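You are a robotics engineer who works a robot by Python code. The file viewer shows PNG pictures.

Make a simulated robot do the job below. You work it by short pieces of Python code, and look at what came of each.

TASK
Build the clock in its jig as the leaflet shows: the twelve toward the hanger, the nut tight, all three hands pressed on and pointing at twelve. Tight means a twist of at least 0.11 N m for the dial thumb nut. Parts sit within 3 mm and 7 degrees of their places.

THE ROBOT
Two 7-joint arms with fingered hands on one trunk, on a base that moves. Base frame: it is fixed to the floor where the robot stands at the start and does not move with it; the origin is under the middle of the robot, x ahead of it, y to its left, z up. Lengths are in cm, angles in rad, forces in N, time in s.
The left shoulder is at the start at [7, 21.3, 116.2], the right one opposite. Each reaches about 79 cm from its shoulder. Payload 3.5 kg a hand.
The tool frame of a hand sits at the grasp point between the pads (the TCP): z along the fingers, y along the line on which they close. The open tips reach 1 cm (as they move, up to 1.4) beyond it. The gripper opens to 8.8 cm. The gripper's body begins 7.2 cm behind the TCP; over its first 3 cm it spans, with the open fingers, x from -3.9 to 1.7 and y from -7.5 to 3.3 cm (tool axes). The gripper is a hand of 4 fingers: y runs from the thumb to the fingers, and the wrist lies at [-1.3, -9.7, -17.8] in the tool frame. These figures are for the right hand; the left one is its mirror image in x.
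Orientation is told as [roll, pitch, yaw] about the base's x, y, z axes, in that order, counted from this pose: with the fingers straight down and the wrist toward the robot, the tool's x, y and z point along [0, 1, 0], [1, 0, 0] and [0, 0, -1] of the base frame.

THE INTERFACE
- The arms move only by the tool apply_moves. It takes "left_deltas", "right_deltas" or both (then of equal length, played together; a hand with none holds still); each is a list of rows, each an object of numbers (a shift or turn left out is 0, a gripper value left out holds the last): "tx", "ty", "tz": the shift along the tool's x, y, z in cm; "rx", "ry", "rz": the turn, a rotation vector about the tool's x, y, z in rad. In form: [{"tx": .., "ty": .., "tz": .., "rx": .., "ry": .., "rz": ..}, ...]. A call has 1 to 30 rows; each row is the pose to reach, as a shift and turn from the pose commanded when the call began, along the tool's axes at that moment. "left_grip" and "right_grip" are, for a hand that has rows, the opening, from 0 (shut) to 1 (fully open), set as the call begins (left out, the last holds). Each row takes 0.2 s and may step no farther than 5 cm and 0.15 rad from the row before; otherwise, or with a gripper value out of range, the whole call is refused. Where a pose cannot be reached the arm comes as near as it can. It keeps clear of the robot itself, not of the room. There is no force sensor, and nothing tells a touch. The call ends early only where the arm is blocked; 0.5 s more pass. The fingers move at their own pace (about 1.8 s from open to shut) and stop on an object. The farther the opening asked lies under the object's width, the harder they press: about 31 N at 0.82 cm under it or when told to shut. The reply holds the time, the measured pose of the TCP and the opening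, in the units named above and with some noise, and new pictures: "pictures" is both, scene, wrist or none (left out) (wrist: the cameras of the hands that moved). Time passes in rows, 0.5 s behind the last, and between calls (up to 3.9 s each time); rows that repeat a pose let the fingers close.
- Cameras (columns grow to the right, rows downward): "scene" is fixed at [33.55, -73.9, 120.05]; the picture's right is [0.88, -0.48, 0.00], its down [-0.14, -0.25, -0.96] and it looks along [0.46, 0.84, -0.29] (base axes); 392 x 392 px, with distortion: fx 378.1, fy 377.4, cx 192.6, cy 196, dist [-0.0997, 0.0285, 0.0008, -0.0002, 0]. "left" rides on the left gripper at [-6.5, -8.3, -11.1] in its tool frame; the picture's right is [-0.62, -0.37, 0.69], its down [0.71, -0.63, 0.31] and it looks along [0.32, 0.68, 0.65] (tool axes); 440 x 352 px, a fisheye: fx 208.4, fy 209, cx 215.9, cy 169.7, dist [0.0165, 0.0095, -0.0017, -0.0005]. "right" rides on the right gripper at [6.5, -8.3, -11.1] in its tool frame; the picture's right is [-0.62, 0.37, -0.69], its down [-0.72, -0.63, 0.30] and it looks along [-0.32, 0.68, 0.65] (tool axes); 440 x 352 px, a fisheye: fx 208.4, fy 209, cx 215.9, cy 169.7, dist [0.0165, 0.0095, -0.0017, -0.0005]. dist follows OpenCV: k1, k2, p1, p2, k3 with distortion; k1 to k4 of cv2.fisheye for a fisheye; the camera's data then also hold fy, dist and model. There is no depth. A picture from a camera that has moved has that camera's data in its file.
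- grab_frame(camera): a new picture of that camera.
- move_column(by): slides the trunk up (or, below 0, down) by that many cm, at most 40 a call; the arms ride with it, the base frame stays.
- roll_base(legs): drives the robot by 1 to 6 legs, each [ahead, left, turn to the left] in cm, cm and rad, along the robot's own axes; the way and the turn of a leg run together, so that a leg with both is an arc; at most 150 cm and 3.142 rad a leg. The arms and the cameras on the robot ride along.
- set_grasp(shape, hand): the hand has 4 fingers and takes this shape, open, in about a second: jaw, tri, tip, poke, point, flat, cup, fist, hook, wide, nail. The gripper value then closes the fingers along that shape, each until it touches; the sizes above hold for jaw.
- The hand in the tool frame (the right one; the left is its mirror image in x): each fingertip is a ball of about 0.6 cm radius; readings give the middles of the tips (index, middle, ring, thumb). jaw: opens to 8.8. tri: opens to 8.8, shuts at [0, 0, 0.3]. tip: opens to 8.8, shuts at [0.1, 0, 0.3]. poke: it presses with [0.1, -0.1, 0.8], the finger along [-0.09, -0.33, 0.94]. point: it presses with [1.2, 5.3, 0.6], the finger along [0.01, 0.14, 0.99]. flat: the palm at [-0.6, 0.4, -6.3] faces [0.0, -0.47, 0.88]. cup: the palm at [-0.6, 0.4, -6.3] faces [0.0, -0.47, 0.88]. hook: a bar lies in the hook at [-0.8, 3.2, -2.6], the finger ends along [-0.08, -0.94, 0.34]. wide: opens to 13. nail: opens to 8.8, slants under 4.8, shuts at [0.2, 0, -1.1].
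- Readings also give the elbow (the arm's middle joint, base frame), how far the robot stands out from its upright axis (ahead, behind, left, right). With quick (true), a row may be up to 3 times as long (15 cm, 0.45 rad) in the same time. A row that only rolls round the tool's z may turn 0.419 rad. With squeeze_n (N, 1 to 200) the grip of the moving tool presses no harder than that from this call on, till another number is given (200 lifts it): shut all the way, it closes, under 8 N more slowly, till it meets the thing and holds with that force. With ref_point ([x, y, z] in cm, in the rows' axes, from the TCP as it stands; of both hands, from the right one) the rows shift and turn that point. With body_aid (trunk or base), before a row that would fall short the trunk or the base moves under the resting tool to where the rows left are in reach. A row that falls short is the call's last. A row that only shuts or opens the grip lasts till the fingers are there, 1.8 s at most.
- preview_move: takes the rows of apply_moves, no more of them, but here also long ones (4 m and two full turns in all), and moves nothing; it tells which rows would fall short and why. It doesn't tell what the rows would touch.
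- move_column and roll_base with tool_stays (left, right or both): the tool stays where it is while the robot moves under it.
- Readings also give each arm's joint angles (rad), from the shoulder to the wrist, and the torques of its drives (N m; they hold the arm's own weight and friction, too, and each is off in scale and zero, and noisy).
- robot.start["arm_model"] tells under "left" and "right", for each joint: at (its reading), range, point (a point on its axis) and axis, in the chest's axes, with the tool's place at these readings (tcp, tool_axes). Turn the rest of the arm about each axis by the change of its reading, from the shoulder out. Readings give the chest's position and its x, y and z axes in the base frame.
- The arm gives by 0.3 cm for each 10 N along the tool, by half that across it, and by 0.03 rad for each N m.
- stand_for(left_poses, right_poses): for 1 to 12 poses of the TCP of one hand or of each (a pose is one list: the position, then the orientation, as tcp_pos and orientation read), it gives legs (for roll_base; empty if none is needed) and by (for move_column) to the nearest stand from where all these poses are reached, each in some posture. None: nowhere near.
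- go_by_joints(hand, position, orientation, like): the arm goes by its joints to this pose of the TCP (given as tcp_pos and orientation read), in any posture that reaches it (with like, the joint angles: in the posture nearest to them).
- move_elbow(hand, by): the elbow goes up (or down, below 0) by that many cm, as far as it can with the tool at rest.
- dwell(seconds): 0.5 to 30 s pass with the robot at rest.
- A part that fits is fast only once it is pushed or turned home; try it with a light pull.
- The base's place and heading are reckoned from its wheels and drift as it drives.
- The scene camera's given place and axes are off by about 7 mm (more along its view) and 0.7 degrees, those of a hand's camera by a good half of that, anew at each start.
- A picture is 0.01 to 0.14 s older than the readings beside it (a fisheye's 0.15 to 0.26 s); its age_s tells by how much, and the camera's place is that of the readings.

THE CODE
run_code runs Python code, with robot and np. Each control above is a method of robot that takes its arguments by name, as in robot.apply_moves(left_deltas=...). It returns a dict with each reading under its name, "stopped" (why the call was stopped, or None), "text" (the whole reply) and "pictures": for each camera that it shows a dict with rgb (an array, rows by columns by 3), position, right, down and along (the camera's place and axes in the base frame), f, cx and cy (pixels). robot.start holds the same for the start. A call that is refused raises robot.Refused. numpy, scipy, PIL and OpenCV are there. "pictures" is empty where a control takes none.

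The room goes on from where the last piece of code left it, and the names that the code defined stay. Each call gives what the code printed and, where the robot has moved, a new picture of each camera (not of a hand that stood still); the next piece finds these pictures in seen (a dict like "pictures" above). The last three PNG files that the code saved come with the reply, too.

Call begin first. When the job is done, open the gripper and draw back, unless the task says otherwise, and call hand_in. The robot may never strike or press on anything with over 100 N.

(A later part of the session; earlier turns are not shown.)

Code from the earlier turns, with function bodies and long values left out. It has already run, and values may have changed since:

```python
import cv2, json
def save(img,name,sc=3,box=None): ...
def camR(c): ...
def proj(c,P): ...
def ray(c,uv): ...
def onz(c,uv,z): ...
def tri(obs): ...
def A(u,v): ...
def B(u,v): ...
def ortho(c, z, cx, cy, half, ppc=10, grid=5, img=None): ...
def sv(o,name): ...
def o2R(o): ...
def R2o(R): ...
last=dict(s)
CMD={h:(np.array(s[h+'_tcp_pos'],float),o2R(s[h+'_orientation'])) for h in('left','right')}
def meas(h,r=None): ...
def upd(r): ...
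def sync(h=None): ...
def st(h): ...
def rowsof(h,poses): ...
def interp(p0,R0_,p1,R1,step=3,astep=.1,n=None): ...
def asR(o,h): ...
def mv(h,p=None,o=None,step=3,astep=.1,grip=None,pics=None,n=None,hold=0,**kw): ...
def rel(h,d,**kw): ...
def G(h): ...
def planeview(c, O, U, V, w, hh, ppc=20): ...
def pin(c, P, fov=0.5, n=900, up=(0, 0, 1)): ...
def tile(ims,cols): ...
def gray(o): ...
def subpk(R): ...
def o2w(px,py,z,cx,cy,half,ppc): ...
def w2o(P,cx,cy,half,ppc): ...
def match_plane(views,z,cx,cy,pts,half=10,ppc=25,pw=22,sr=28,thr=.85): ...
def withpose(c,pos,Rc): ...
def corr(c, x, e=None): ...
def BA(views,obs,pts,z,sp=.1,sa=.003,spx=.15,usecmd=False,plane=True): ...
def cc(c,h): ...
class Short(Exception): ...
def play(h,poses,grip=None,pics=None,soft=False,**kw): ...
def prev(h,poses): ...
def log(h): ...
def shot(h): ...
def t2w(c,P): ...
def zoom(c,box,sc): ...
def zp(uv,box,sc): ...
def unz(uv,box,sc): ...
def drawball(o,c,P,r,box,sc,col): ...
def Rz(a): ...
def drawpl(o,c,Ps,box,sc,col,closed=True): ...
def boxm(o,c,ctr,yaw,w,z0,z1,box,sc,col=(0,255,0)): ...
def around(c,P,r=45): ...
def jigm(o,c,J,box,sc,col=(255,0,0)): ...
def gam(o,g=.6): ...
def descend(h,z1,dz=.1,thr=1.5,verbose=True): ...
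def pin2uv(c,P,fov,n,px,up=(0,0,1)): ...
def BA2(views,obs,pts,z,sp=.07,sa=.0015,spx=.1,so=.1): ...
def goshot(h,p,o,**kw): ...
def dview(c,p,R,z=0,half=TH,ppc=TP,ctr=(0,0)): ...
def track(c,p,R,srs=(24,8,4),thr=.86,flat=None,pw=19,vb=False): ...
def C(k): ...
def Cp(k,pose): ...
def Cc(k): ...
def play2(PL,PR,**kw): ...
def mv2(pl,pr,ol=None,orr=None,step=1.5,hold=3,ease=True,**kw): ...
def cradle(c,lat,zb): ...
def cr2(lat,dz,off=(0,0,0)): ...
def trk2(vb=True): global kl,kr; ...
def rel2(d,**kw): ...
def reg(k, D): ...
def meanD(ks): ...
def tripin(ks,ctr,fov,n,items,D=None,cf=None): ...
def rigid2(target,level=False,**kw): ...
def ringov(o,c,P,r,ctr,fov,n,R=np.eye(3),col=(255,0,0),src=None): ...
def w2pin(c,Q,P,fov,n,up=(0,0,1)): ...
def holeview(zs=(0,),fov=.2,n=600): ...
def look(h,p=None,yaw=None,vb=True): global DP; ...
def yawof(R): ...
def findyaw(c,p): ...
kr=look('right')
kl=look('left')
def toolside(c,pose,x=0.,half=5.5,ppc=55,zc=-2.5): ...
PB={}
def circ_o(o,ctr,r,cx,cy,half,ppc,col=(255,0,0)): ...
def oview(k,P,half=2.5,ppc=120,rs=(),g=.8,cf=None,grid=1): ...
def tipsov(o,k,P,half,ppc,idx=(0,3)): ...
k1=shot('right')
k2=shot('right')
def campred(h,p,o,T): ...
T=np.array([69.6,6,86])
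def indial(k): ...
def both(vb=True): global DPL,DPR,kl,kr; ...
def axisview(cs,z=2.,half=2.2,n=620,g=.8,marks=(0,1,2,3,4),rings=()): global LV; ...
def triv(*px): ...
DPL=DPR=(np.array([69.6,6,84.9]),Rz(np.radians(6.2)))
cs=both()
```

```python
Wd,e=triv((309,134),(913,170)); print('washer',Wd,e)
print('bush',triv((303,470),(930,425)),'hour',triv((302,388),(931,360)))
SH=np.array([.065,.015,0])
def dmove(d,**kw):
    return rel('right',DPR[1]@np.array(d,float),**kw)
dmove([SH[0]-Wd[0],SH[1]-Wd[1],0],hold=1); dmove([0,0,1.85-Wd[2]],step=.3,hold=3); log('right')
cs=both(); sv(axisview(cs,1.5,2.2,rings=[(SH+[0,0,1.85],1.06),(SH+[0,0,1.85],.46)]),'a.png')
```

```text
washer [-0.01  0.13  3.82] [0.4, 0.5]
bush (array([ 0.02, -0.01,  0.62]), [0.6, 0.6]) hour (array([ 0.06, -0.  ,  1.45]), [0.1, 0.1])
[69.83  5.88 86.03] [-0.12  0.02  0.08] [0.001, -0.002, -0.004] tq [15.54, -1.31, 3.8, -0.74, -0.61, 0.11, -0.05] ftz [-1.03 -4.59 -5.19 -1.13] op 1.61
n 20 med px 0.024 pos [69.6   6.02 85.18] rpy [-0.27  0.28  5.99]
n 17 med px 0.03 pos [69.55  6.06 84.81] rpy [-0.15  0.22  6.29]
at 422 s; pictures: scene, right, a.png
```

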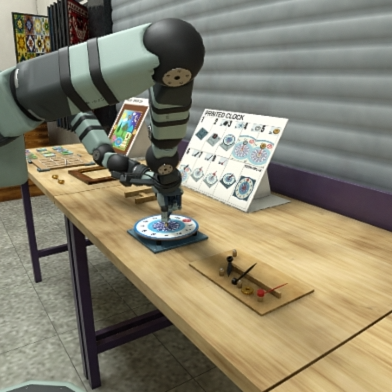

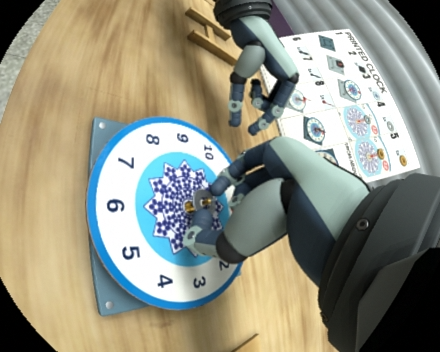

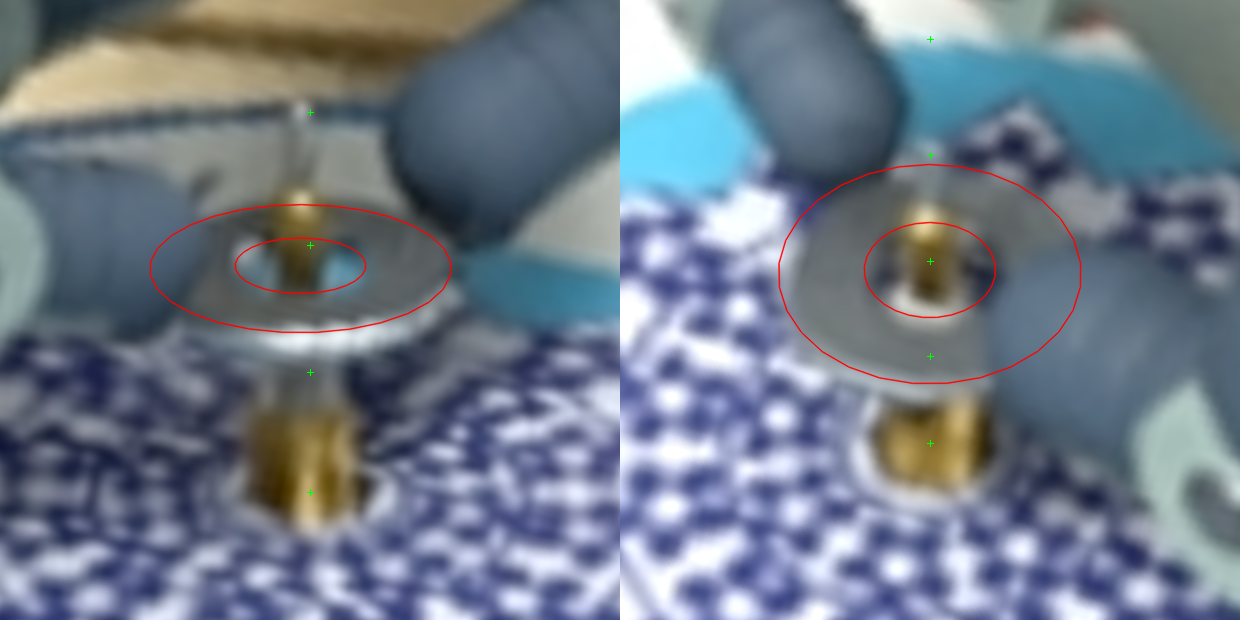

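```python
z0=CMD['right'][0][2]
descend('right',z0-1.45,.18,1.6)
cs=both(); zc=1.85+CMD['right'][0][2]-z0; sv(axisview(cs,1.2,2.2,rings=[(SH+[0,0,zc],1.06),(SH+[0,0,zc],.46)]),'a.png')
```

```text
[69.83  5.88 85.85] [-0.06 -0.24  0.01] [-0.001, -0.001, -0.004] tq [15.36, -0.74, 3.63, -0.42, -0.75, 0.29, -0.09] ftz [-1.03 -4.59 -5.19 -1.13] op 1.61
[69.83  5.88 85.67] [-0.17 -0.02 -0.02] [-0.001, -0.001, -0.004] tq [15.3, -1.38, 3.7, -1.01, -0.7, 0.3, -0.08] ftz [-1.03 -4.59 -5.19 -1.13] op 1.61
[69.83  5.88 85.49] [-0.16 -0.18  0.01] [-0.001, -0.001, -0.004] tq [15.39, -1.2, 3.66, -1.0, -0.72, 0.21, -0.08] ftz [-1.03 -4.59 -5.19 -1.13] op 1.61
[69.83  5.88 85.31] [-0.04 -0.2   0.12] [-0.001, -0.001, -0.004] tq [15.52, -0.75, 3.68, -0.35, -0.73, 0.27, -0.08] ftz [-1.03 -4.59 -5.19 -1.13] op 1.61
[69.83  5.88 85.13] [-0.13 -0.04  0.05] [-0.001, -0.001, -0.004] tq [15.33, -1.27, 3.62, -0.86, -0.72, 0.23, -0.09] ftz [-1.03 -4.59 -5.19 -1.13] op 1.61
[69.83  5.88 84.95] [-0.21 -0.09 -0.02] [-0.001, -0.001, -0.004] tq [15.34, -1.19, 3.72, -0.81, -0.71, 0.23, -0.08] ftz [-1.03 -4.59 -5.19 -1.13] op 1.61
[69.83  5.88 84.77] [-0.09 -0.14 -0.02] [-0.001, -0.001, -0.004] tq [15.52, -0.69, 3.62, -0.29, -0.74, 0.3, -0.08] ftz [-1.03 -4.59 -5.19 -1.13] op 1.61
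[69.83  5.88 84.59] [-0.02 -0.06  0.01] [-0.001, -0.001, -0.004] tq [15.65, -0.75, 3.63, -0.83, -0.74, 0.03, -0.09] ftz [-1.03 -4.59 -5.19 -1.13] op 1.61
n 15 med px 0.026 pos [69.6   6.01 85.18] rpy [-0.27  0.27  6.  ]
n 17 med px 0.036 pos [69.53  5.99 84.85] rpy [-0.22  0.11  6.28]
at 427 s; pictures: scene, right, a.png
```

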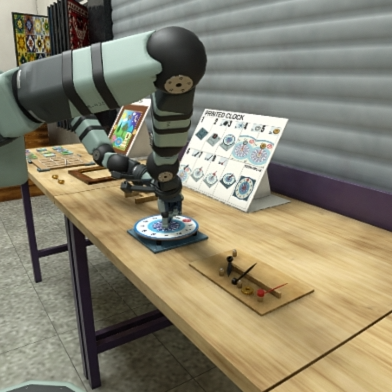

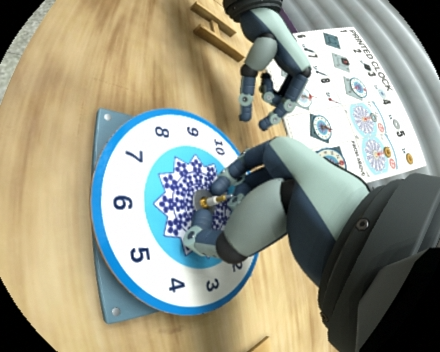

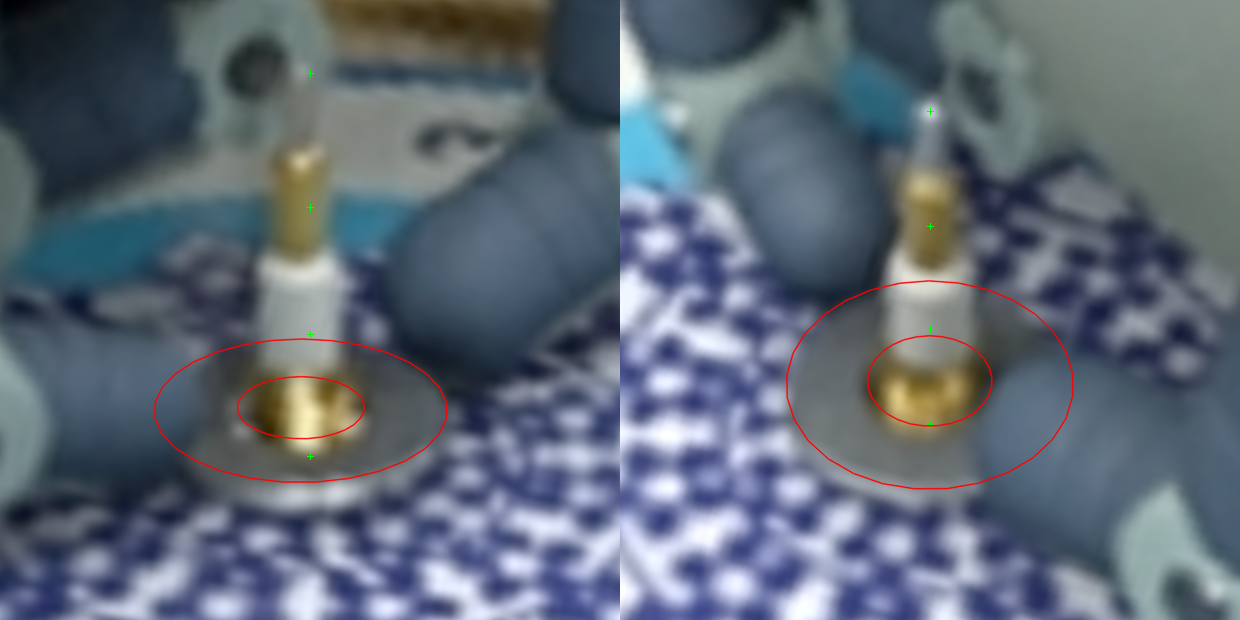

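```python
mv('right',grip=.36,hold=5); log('right')
rel('right',[0,0,4.5],step=.6,hold=3)
cs=both(); sv(axisview(cs,1.2,2.2,rings=[(SH+[0,0,.2],1.06)]),'a.png')
```

```text
[69.83  5.88 84.59] [-0.01 -0.07  0.02] [-0.001, -0.001, -0.004] tq [15.87, -1.11, 3.7, -0.51, -0.66, 0.11, -0.06] ftz [-1.01 -4.05 -4.69 -1.1 ] op 3.16
n 26 med px 0.028 pos [69.6   6.01 85.18] rpy [-0.26  0.3   6.15]
n 25 med px 0.032 pos [69.57  6.11 84.8 ] rpy [-0.14  0.15  6.47]
at 431 s; pictures: scene, right, a.png
```

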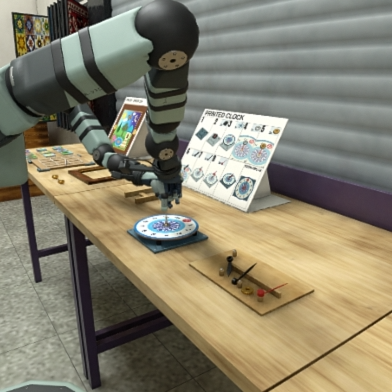

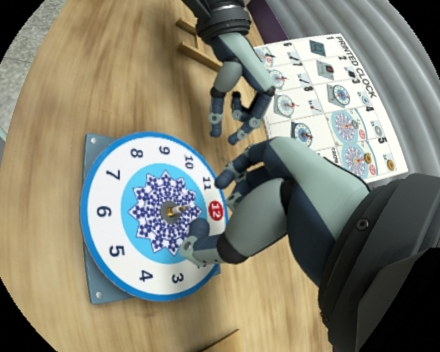

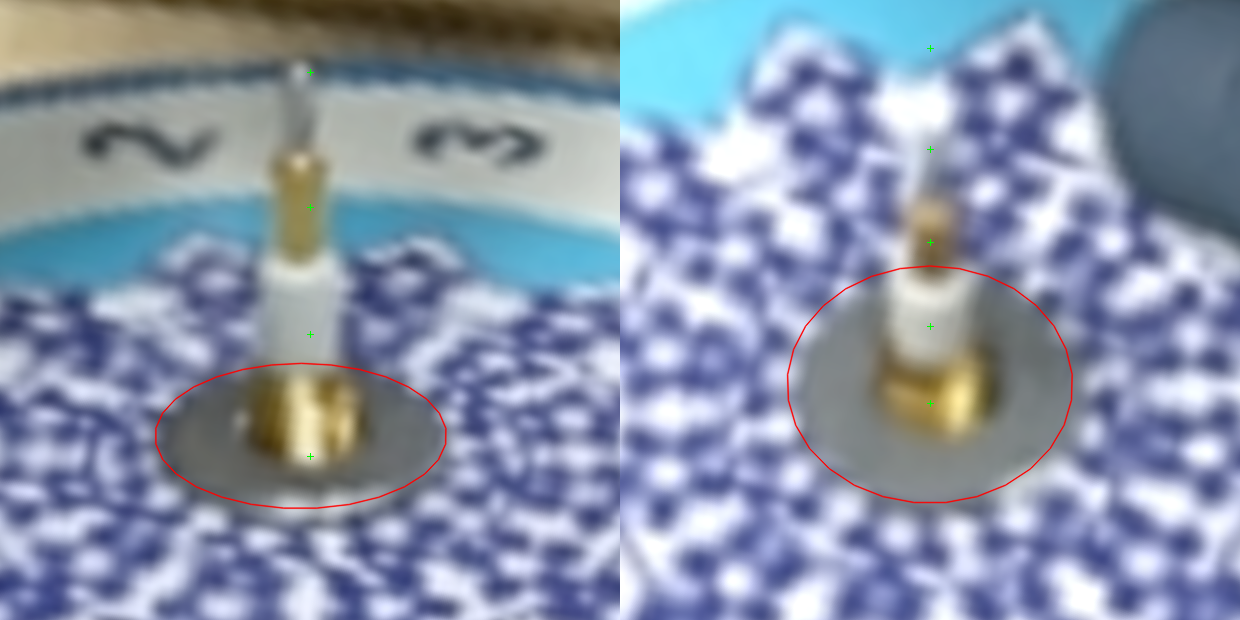

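```python
mv('right',[72,-12,92]); upd(robot.set_grasp(shape='tip',hand='right')); mv('right',grip=.345,hold=8,squeeze_n=200)
N_=PB['nut']+[.15,.3,-.35]; Rn=o2R([0,0,.6])
kA=goshot('right',N_+Rn@[-6.0,7.5,0]+[0,0,4],Rn)
mv('right',N_+[0,0,5]); kB=goshot('right',N_+[0,0,3.0],Rn); print(last['right_opening'],last['right_fingertips'],N_)
sv(tile([tipsov(oview(k,N_,half=4.2,ppc=72,rs=(1.12,.42)),kB,N_,4.2,72) for k in (kA,kB)],2),'a.png')
```

```text
2.86 [[0.0, 2.12, 0.49], [-0.72, -0.32, -4.05], [-2.14, -0.62, -4.56], [-0.02, -2.21, 0.26]] [ 71.61 -25.38  83.22]
at 443 s; pictures: scene, right, a.png
```

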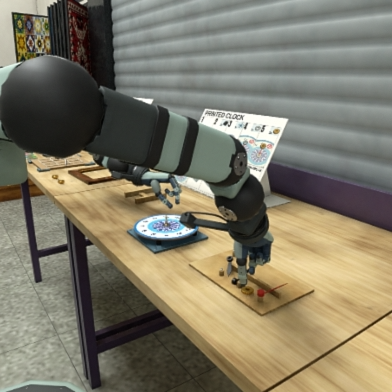

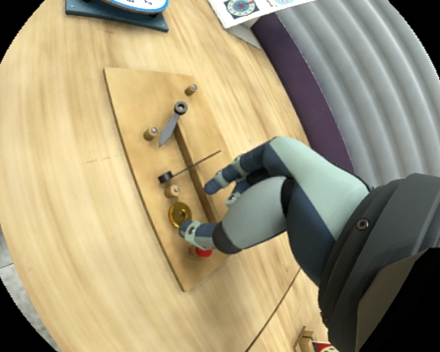

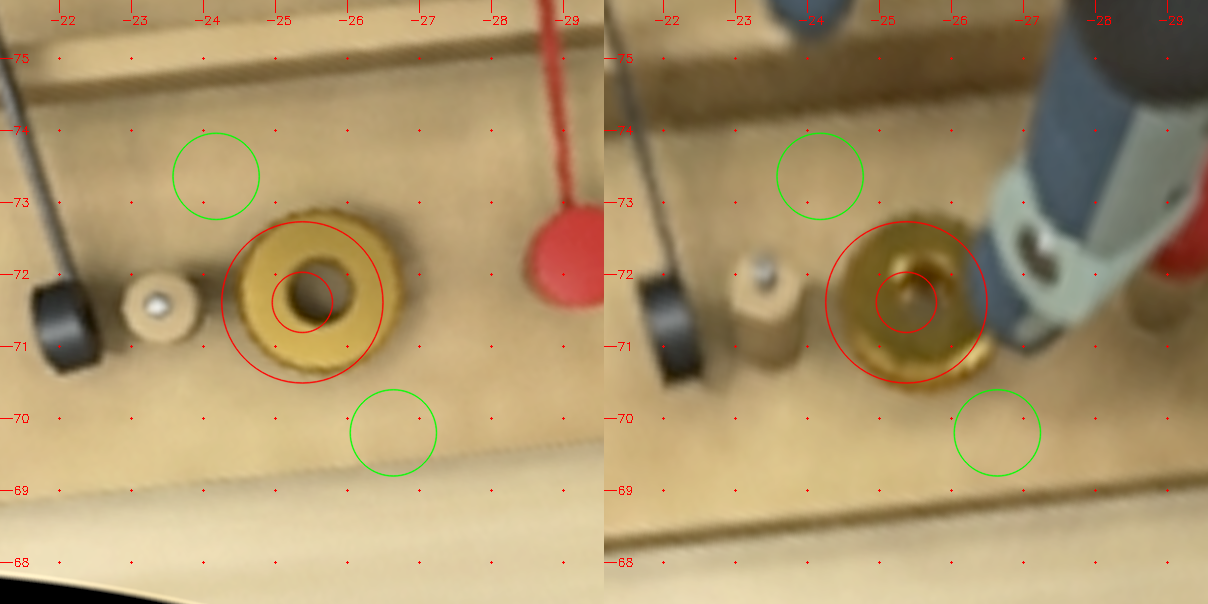

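```python
N_=np.array([71.77,-25.62,83.2])
def descend(h,z1,dz=.1,thr=1.4,verbose=True):
    p=CMD[h][0].copy(); hist=[last[h+'_joint torques'][0]]
    for z in np.arange(p[2]-dz,z1-1e-6,-dz):
        mv(h,[p[0],p[1],z]); t=last[h+'_joint torques'][0]
        if verbose: log(h)
        if np.median(hist)-t>thr: print('contact at',round(z,2)); return True
        hist.append(t)
    return False
mv('right',N_-Rn@[0.02,-.05,0]+[0,0,3]); mv('right',N_-Rn@[0.02,-.05,0]+[0,0,.9],step=.5,hold=2); log('right')
descend('right',83.1,.1,1.3)
kB=shot('right'); sv(tile([tipsov(oview(k,N_,half=4.2,ppc=72,rs=(1.13,.45)),kB,N_,4.2,72) for k in (kA,kB)],2),'a.png')
```

```text
[ 71.82 -25.61  84.1 ] [-0.19 -0.18  0.13] [0.006, 0.003, 0.004] tq [9.79, -6.31, 4.5, -0.8, -0.72, -0.23, -0.06] ftz [ 0.49 -4.05 -4.56  0.26] op 2.86
[ 71.82 -25.61  84.  ] [-0.2  -0.16  0.06] [0.006, 0.003, 0.004] tq [9.67, -6.38, 4.31, -0.8, -0.74, -0.13, -0.04] ftz [ 0.49 -4.05 -4.56  0.26] op 2.86
[ 71.82 -25.61  83.9 ] [-0.17 -0.2   0.12] [0.006, 0.003, 0.004] tq [9.78, -6.3, 4.42, -0.75, -0.72, -0.25, -0.05] ftz [ 0.49 -4.05 -4.56  0.26] op 2.86
[ 71.82 -25.61  83.8 ] [-0.08 -0.05 -0.02] [0.006, 0.002, 0.004] tq [10.43, -6.07, 4.42, -0.6, -0.66, -0.15, -0.06] ftz [ 0.49 -4.05 -4.56  0.26] op 2.86
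[ 71.82 -25.61  83.7 ] [-0.1  -0.06 -0.08] [0.006, 0.002, 0.004] tq [9.72, -6.21, 4.45, -0.92, -0.73, -0.29, -0.04] ftz [ 0.49 -4.05 -4.56  0.26] op 2.86
[ 71.82 -25.61  83.6 ] [-0.13 -0.04 -0.03] [0.004, 0.001, 0.004] tq [9.84, -5.48, 3.88, -0.27, -0.49, -0.2, -0.06] ftz [ 0.49 -4.05 -4.56  0.26] op 2.86
[ 71.82 -25.61  83.5 ] [-0.05 -0.07  0.08] [0.006, 0.002, 0.004] tq [8.45, -5.84, 3.86, -0.71, -0.47, -0.2, -0.05] ftz [ 0.34 -4.05 -4.56  0.18] op 3.27
contact at 83.5
at 448 s; pictures: scene, right, a.png
```

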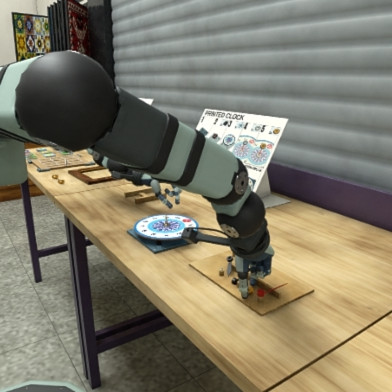

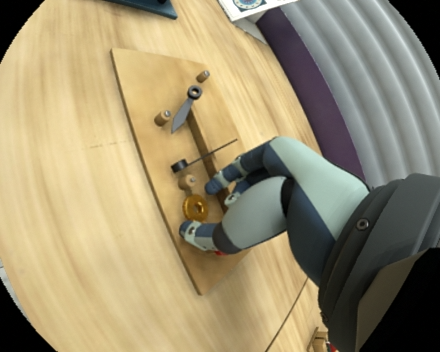

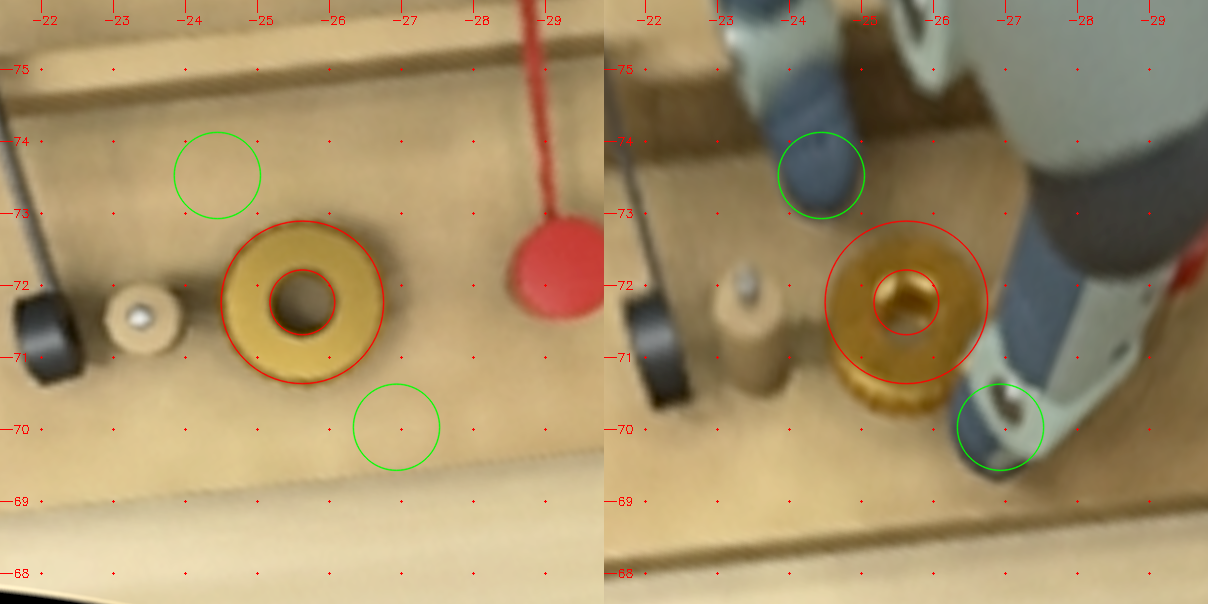

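```python
rel('right',[0,0,.05])
mv('right',grip=0,squeeze_n=7,hold=6); log('right'); print(last['right_fingertips'])
k1=shot('right')
rel('right',[0,0,3.2],step=.8,hold=3); log('right'); print(last['right_fingertips'])
k2=shot('right')
sv(gam(tile([zoom(k,(160,150,260,270),6) for k in (k1,k2)],2),.8),'a.png')
```

```text
[ 71.82 -25.61  83.55] [-0.19 -0.08  0.09] [0.006, 0.002, 0.004] tq [8.71, -5.91, 3.93, -0.38, -0.57, -0.21, -0.05] ftz [ 0.28 -4.94 -5.55  0.12] op 1.77
[[0.0, 1.38, 0.28], [-0.7, -0.28, -4.94], [-2.12, -0.29, -5.55], [0.02, -1.61, 0.12]]
[ 71.82 -25.61  86.75] [-0.04 -0.11  0.05] [0.006, 0.003, 0.004] tq [10.54, -6.55, 4.65, -0.3, -0.63, -0.09, -0.08] ftz [ 0.38 -4.59 -5.2   0.21] op 1.17
[[0.07, 1.09, 0.38], [-0.69, -0.25, -4.59], [-2.11, -0.53, -5.2], [0.01, -1.33, 0.21]]
at 453 s; pictures: scene, right, a.png
```

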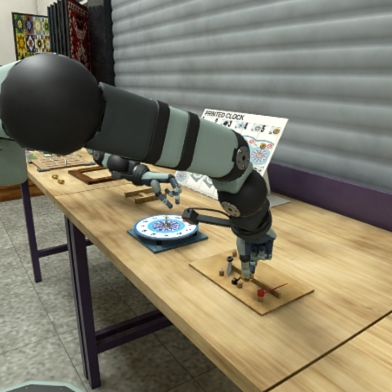

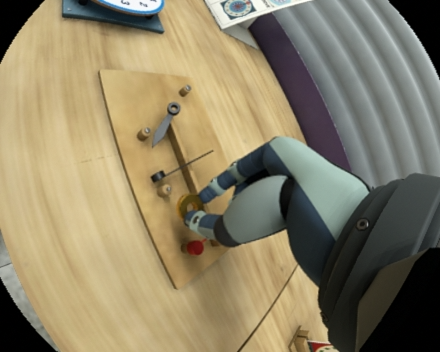

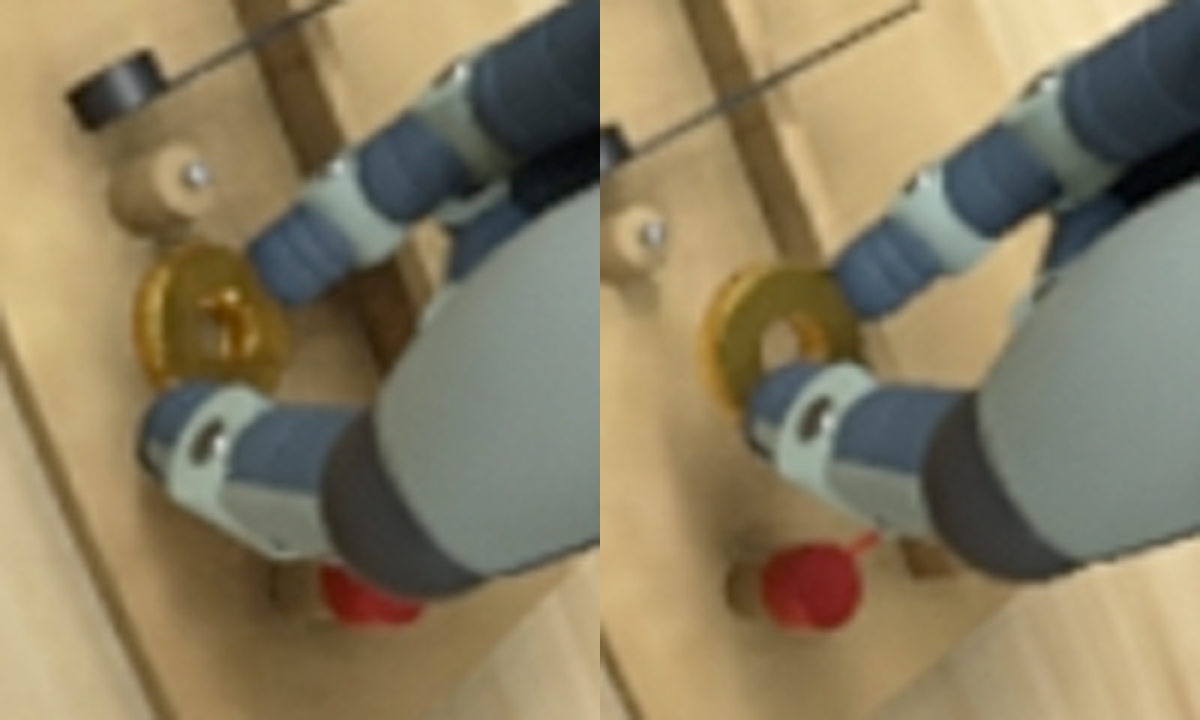

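```python
rel('right',[0,0,-2.3],step=.6); log('right')
descend('right',83.7,.12,1.3)
mv('right',grip=.36,hold=5); rel('right',[0,0,3],step=.8,hold=3)
kB=shot('right'); sv(oview(kB,N_,half=4.2,ppc=100,rs=(1.13,.45)),'a.png')
```

```text
[ 71.82 -25.61  84.45] [ 0.09 -0.06 -0.11] [0.006, 0.003, 0.004] tq [10.97, -5.82, 4.44, -0.6, -0.7, -0.04, -0.09] ftz [ 0.38 -4.59 -5.2   0.21] op 1.17
[ 71.82 -25.61  84.33] [-0.03 -0.23 -0.05] [0.006, 0.003, 0.004] tq [9.82, -6.39, 4.56, -0.93, -0.75, -0.25, -0.03] ftz [ 0.38 -4.59 -5.2   0.21] op 1.17
[ 71.82 -25.61  84.21] [-0.01 -0.02 -0.1 ] [0.006, 0.002, 0.004] tq [10.56, -6.32, 4.22, -0.6, -0.54, -0.06, -0.05] ftz [ 0.38 -4.59 -5.2   0.21] op 1.17
[ 71.82 -25.61  84.09] [-0.06 -0.16 -0.11] [0.006, 0.002, 0.004] tq [9.1, -6.23, 3.9, -0.67, -0.41, -0.07, -0.05] ftz [ 0.32 -4.59 -5.2   0.21] op 1.25
contact at 84.09
at 460 s; pictures: scene, right, a.png
```

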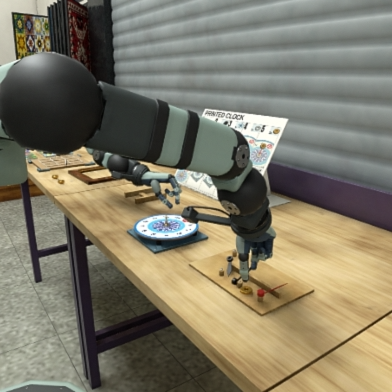

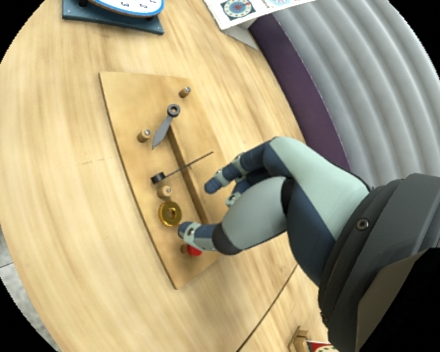

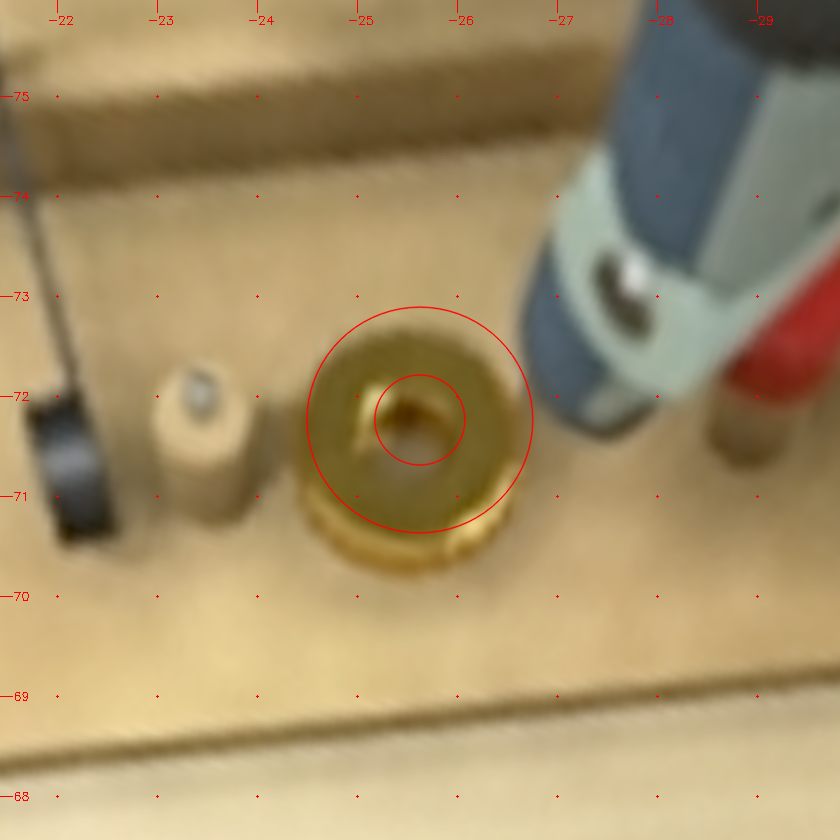

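```python
N_=np.array([71.62,-25.48,83.2])
mv('right',N_-Rn@[0.02,-.1,0]+[0,0,2.5]); mv('right',N_-Rn@[0.02,-.1,0]+[0,0,.33],step=.4,hold=2); log('right')
mv('right',grip=0,squeeze_n=4,hold=6); log('right'); print(last['right_fingertips'])
rel('right',[-.4,0,.3],step=.2,hold=1); log('right')
k1=shot('right')
rel('right',[-4.8,0,0],step=.6,hold=1); log('right')
k2=shot('right')
sv(gam(tile([zoom(k,(160,150,260,270),6) for k in (k1,k2)],2),.8),'a.png')
```

```text
[ 71.71 -25.44  83.53] [ 0.09 -0.31 -0.02] [0.006, 0.003, 0.004] tq [10.39, -5.88, 4.29, -0.41, -0.63, -0.09, -0.07] ftz [ 0.2  -4.29 -4.91  0.08] op 2.79
[ 71.71 -25.44  83.53] [-0.  -0.2  0.1] [0.006, -0.001, 0.004] tq [8.73, -5.85, 3.41, -0.38, -0.15, -0.1, -0.06] ftz [ 0.25 -4.59 -5.22  0.2 ] op 1.75
[[-0.03, 1.45, 0.25], [-0.66, -0.31, -4.59], [-2.12, -0.52, -5.22], [-0.01, -1.48, 0.2]]
[ 71.31 -25.44  83.83] [-0.17 -0.15 -0.05] [0.006, 0.002, 0.004] tq [8.93, -6.43, 4.22, -0.76, -0.57, -0.25, -0.04] ftz [ 0.25 -4.54 -5.22  0.2 ] op 1.6
[ 66.51 -25.44  83.83] [-0.19 -0.24  0.04] [0.006, 0.003, 0.004] tq [6.76, -7.25, 4.54, 1.08, -0.66, -0.3, -0.04] ftz [ 0.35 -4.04 -4.52  0.34] op 0.0
at 468 s; pictures: scene, right, a.png
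```

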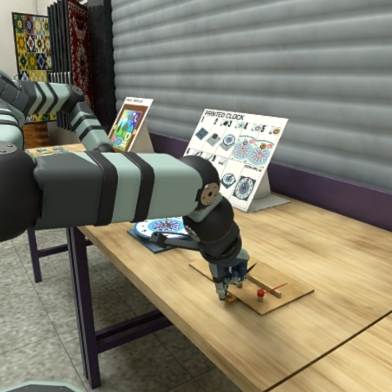

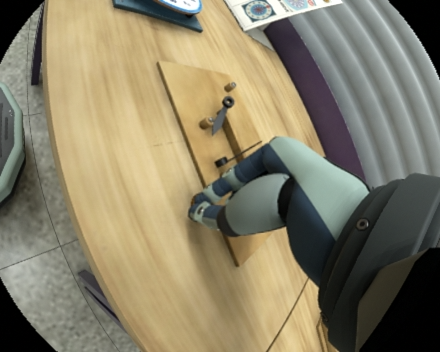

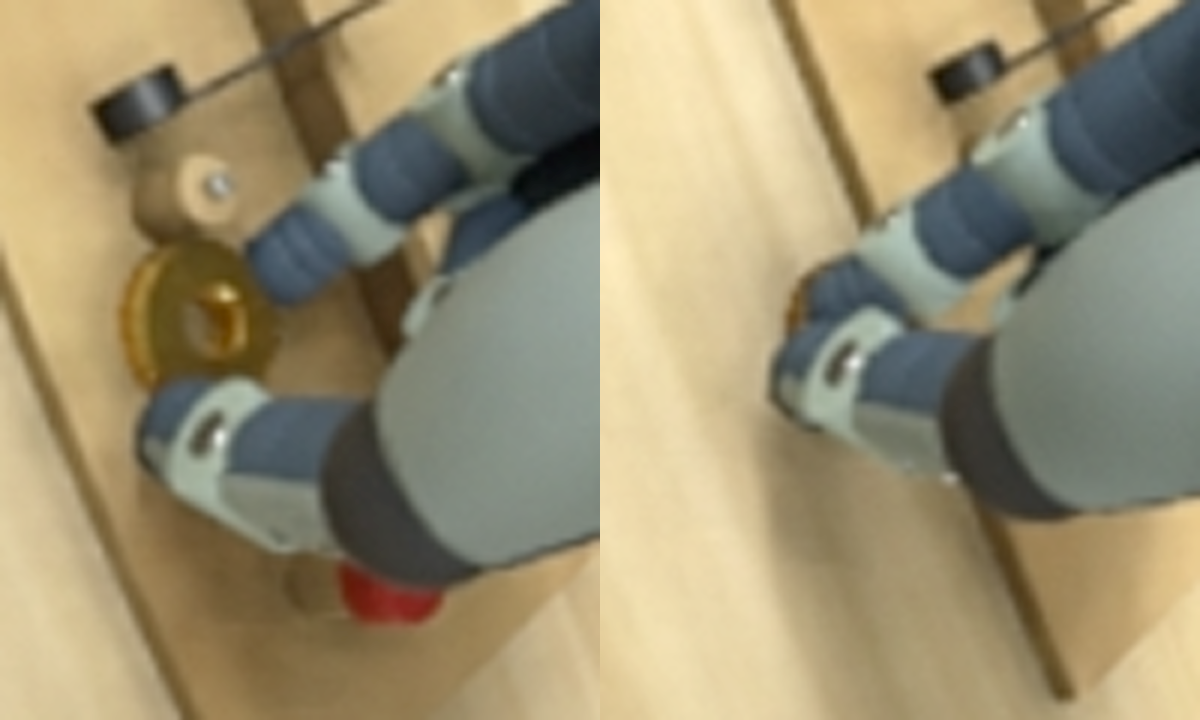

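```python
rel('right',[0,0,4],step=1,hold=3)
kB=shot('right'); sv(oview(kB,[68,-25.5,82.75],half=5,ppc=90),'a.png')
```

```text
at 470 s; pictures: scene, right, a.png
```

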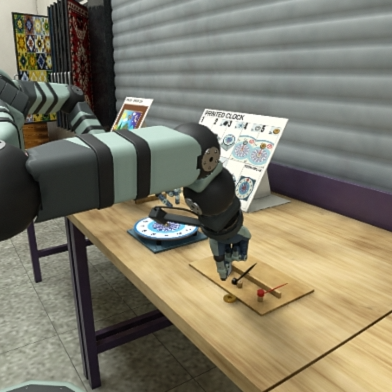

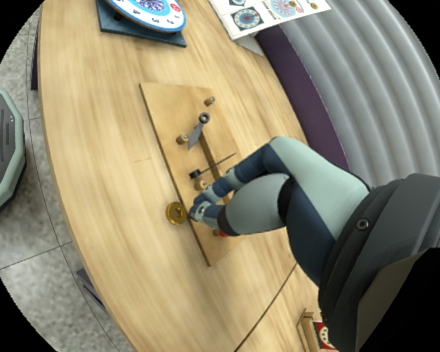

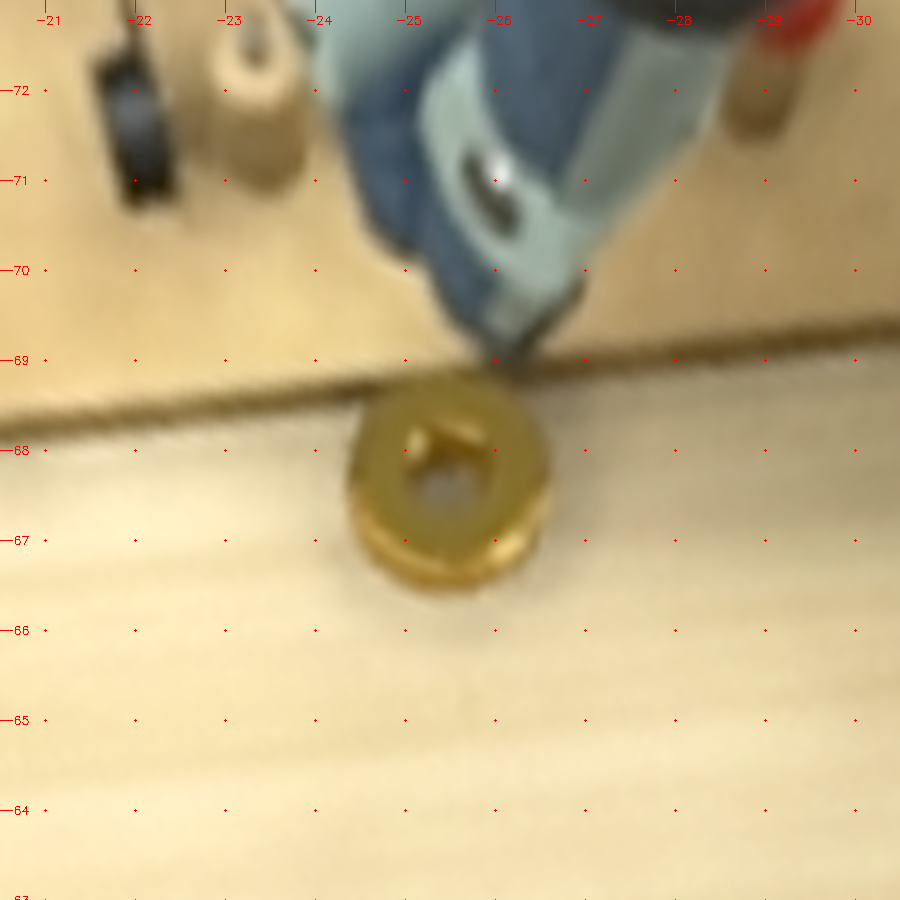

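```python
N_=np.array([67.8,-25.5,82.75]); Rn=o2R([0,0,1.7])
mv('right',[70,-23,90],Rn); upd(robot.set_grasp(shape='nail',hand='right')); mv('right',grip=.37,hold=8,squeeze_n=200)
kA=goshot('right',N_+Rn@[-6.0,7.5,0]+[0,0,4.5],Rn)
mv('right',N_+[0,0,4.5]); kB=goshot('right',N_-Rn@[.1,-.06,0]+[0,0,1.5],Rn); print(last['right_opening'],last['right_fingertips'],N_)
sv(tile([tipsov(oview(k,N_,half=4.2,ppc=72,rs=(1.13,.45)),kB,N_,4.2,72) for k in (kA,kB)],2),'a.png')
```

```text
3.21 [[0.16, 2.33, -0.94], [-0.9, -0.4, -3.93], [-2.07, -0.55, -4.57], [0.19, -2.31, -1.13]] [ 67.8  -25.5   82.75]
at 481 s; pictures: scene, right, a.png
```

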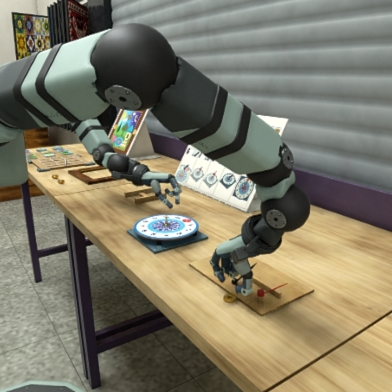

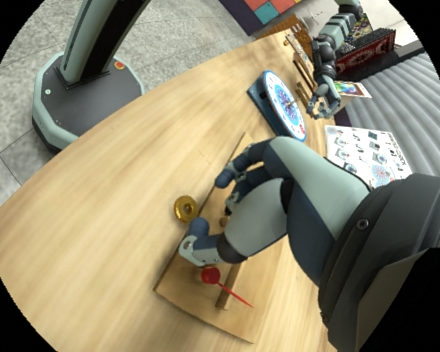

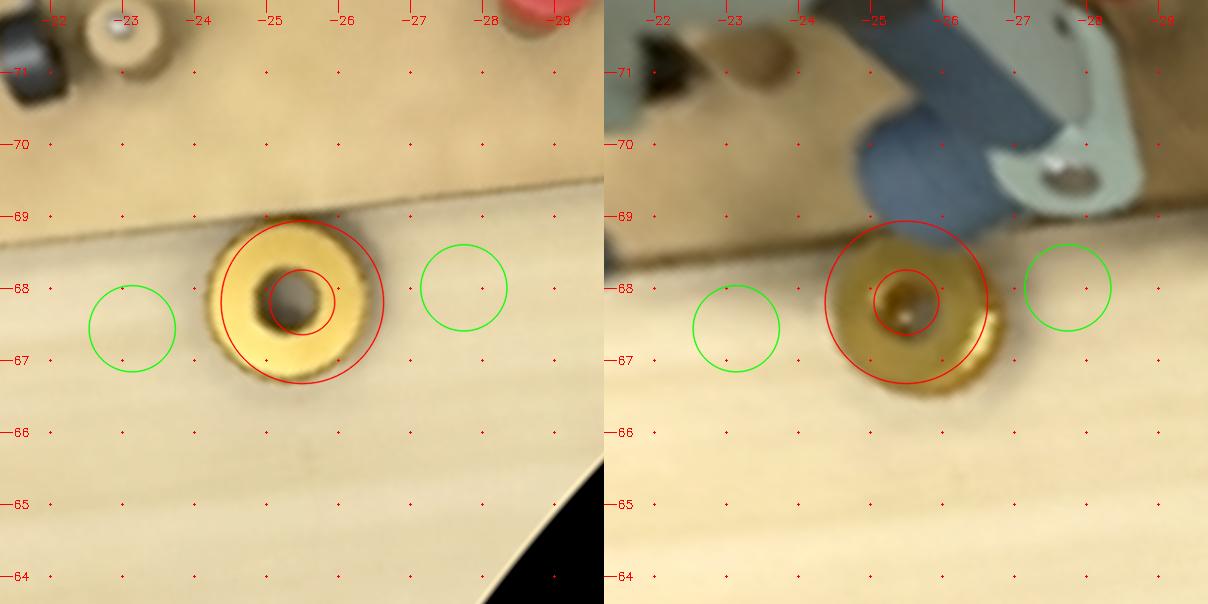

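```python
N_=np.array([67.8,-25.35,82.6])
mv('right',N_-Rn@[.17,0,0]+[0,0,1.5]); mv('right',N_-Rn@[.17,0,0]+[0,0,-.3],step=.4,hold=2); log('right')
descend('right',81.2,.1,1.4)
kB=shot('right'); sv(tile([tipsov(oview(kB,N_,half=4.2,ppc=72,rs=(1.13,.45)),kB,N_,4.2,72),cv2.resize(gam(pin(Cc(kB),N_,.55,604),.8),(604,604))],2),'a.png')
```

```text
[ 67.97 -25.33  82.3 ] [ 0.02 -0.1  -0.02] [0.0, -0.003, -0.002] tq [14.26, -3.87, 3.17, -2.2, -0.18, -0.52, -0.06] ftz [-0.94 -3.93 -4.57 -1.13] op 3.21
[ 67.97 -25.33  82.2 ] [-0.13 -0.14  0.03] [0.0, -0.003, -0.002] tq [13.49, -3.47, 3.31, -2.16, -0.27, -0.47, -0.04] ftz [-0.94 -3.93 -4.57 -1.13] op 3.21
[ 67.97 -25.33  82.1 ] [-0.13 -0.14  0.13] [0.0, -0.003, -0.002] tq [13.76, -3.49, 3.11, -2.3, -0.21, -0.54, -0.06] ftz [-0.94 -3.93 -4.57 -1.13] op 3.21
[ 67.97 -25.33  82.  ] [-0.1  -0.16  0.15] [0.0, -0.003, -0.002] tq [13.43, -4.02, 3.34, -2.57, -0.29, -0.61, -0.05] ftz [-0.94 -3.93 -4.57 -1.13] op 3.21
[ 67.97 -25.33  81.9 ] [-0.12 -0.17 -0.05] [0.0, -0.003, -0.002] tq [13.48, -4.06, 3.17, -2.48, -0.3, -0.66, -0.09] ftz [-0.94 -3.93 -4.57 -1.13] op 3.21
[ 67.97 -25.33  81.8 ] [-0.13 -0.15 -0.09] [0.0, -0.001, -0.002] tq [13.66, -3.98, 3.33, -2.63, -0.28, -0.55, -0.05] ftz [-0.94 -3.93 -4.57 -1.13] op 3.21
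[ 67.97 -25.33  81.7 ] [-0.15 -0.12 -0.01] [0.002, -0.003, -0.002] tq [13.44, -3.99, 3.25, -2.68, -0.28, -0.53, -0.04] ftz [-0.94 -3.93 -4.57 -1.13] op 3.21
[ 67.97 -25.33  81.6 ] [-0.11 -0.16  0.09] [0.0, -0.003, -0.002] tq [13.38, -3.98, 3.0, -2.6, -0.28, -0.62, -0.08] ftz [-0.94 -3.93 -4.57 -1.13] op 3.21
[ 67.97 -25.33  81.5 ] [-0.11 -0.1  -0.01] [0.002, -0.003, -0.0] tq [13.36, -3.15, 2.53, -1.72, -0.06, -0.28, -0.04] ftz [-1.05 -3.93 -4.57 -1.13] op 3.21
[ 67.97 -25.33  81.4 ] [-0.15 -0.1   0.05] [0.003, -0.006, -0.0] tq [11.68, -2.82, 2.09, -2.03, 0.03, -0.05, -0.08] ftz [-1.05 -3.93 -4.57 -1.13] op 3.25
contact at 81.4
at 487 s; pictures: scene, right, a.png
```

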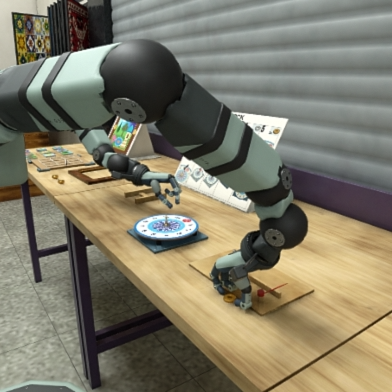

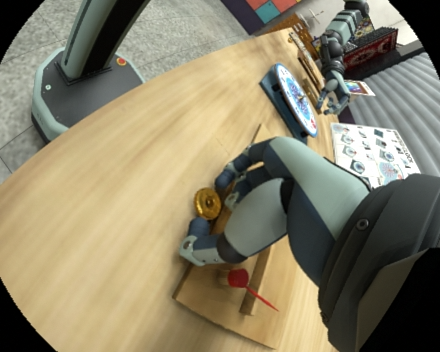

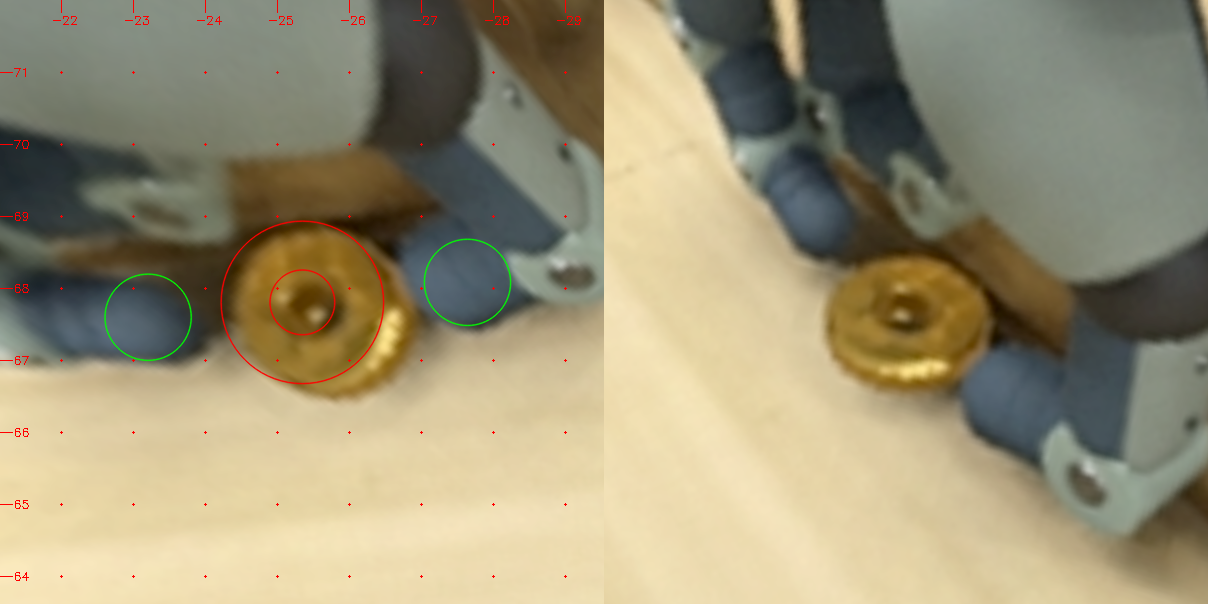

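```python
rel('right',[-.05,0,.05])
mv('right',grip=0,squeeze_n=5,hold=6); log('right'); print(last['right_fingertips'])
k1=shot('right')
rel('right',[0,0,1],step=.5,hold=3); log('right'); print(last['right_fingertips'])
upd(robot.dwell(seconds=3)); print(last['right_opening'])
k2=shot('right')
sv(gam(tile([zoom(k,(160,150,260,270),6) for k in (k1,k2)],2),.8),'a.png')
```

```text
[ 67.92 -25.33  81.45] [-0.11 -0.09  0.09] [0.002, -0.004, -0.0] tq [13.06, -3.37, 2.72, -2.23, -0.11, -0.35, -0.07] ftz [-1.17 -4.72 -5.17 -1.26] op 1.86
[[0.23, 1.46, -1.17], [-0.85, -0.36, -4.72], [-2.18, -0.46, -5.17], [0.19, -1.64, -1.26]]
[ 67.92 -25.33  82.45] [-0.25 -0.16  0.01] [0.002, -0.004, -0.0] tq [13.53, -4.18, 3.19, -2.4, -0.21, -0.57, -0.07] ftz [-1.17 -4.72 -5.3  -1.26] op 1.8
[[0.23, 1.46, -1.17], [-0.85, -0.36, -4.72], [-2.04, -0.51, -5.3], [0.19, -1.64, -1.26]]
1.8
at 493 s; pictures: scene, right, a.png
```

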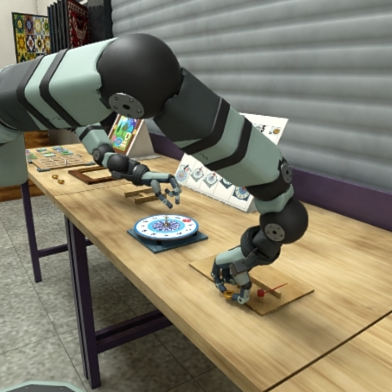

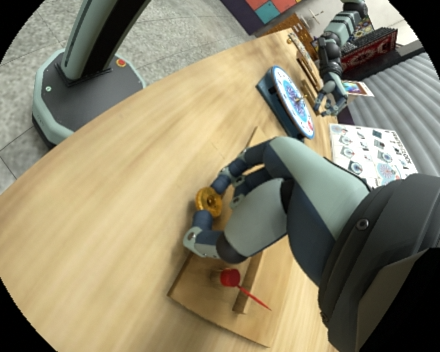

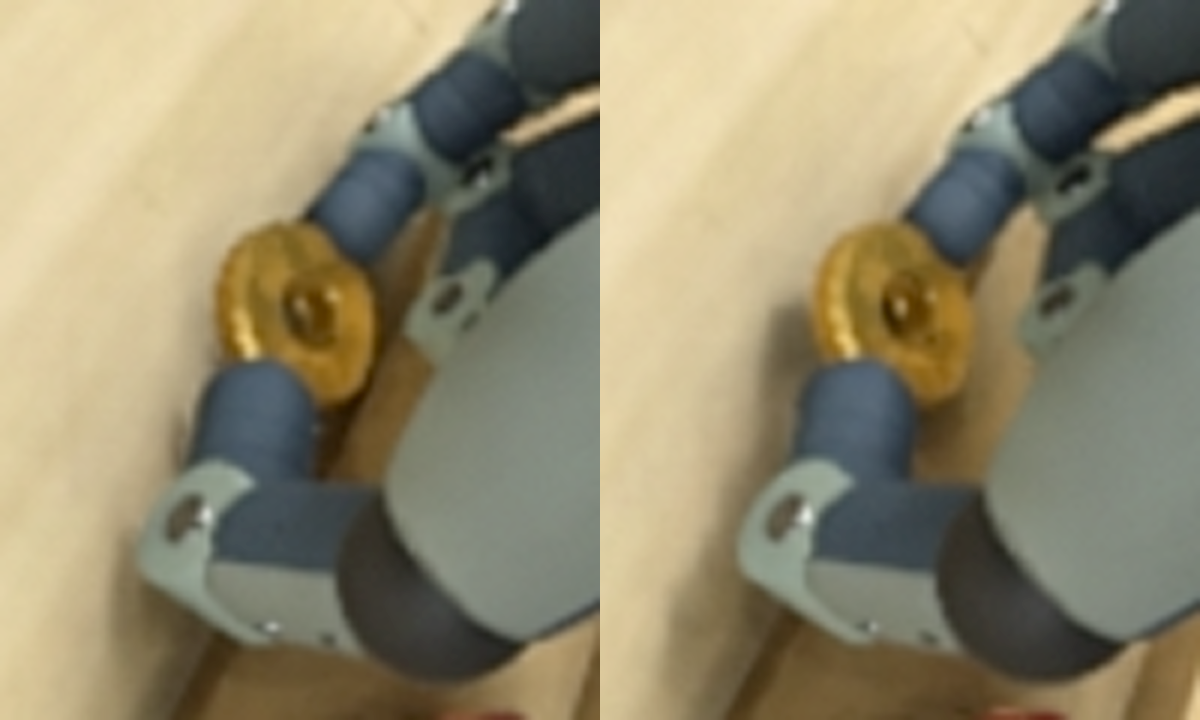

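```python
rel('right',[0,0,7.5],step=1.5); mv('right',[69.8,-4,90],[0,0,.9],step=2,astep=.07); mv('right',[69.8,5.9,89.5],step=1.5); mv('right',[69.8,5.9,87.9],step=.6,hold=3); log('right')
cs=both(); sv(axisview(cs,3.4,2.0,marks=(2,3,4,5)),'a.png')
```

```text
[69.8  5.9 87.9] [-0.27 -0.24 -0.08] [0.008, 0.002, 0.0] tq [15.04, -1.43, 4.04, -1.11, -0.74, 0.29, -0.07] ftz [-1.17 -4.76 -5.35 -1.26] op 1.79
n 27 med px 0.036 pos [69.6   6.01 85.18] rpy [-0.26  0.31  6.15]
n 19 med px 0.035 pos [69.53  6.1  84.83] rpy [-0.52  0.24  6.16]
at 502 s; pictures: scene, right, a.png
```

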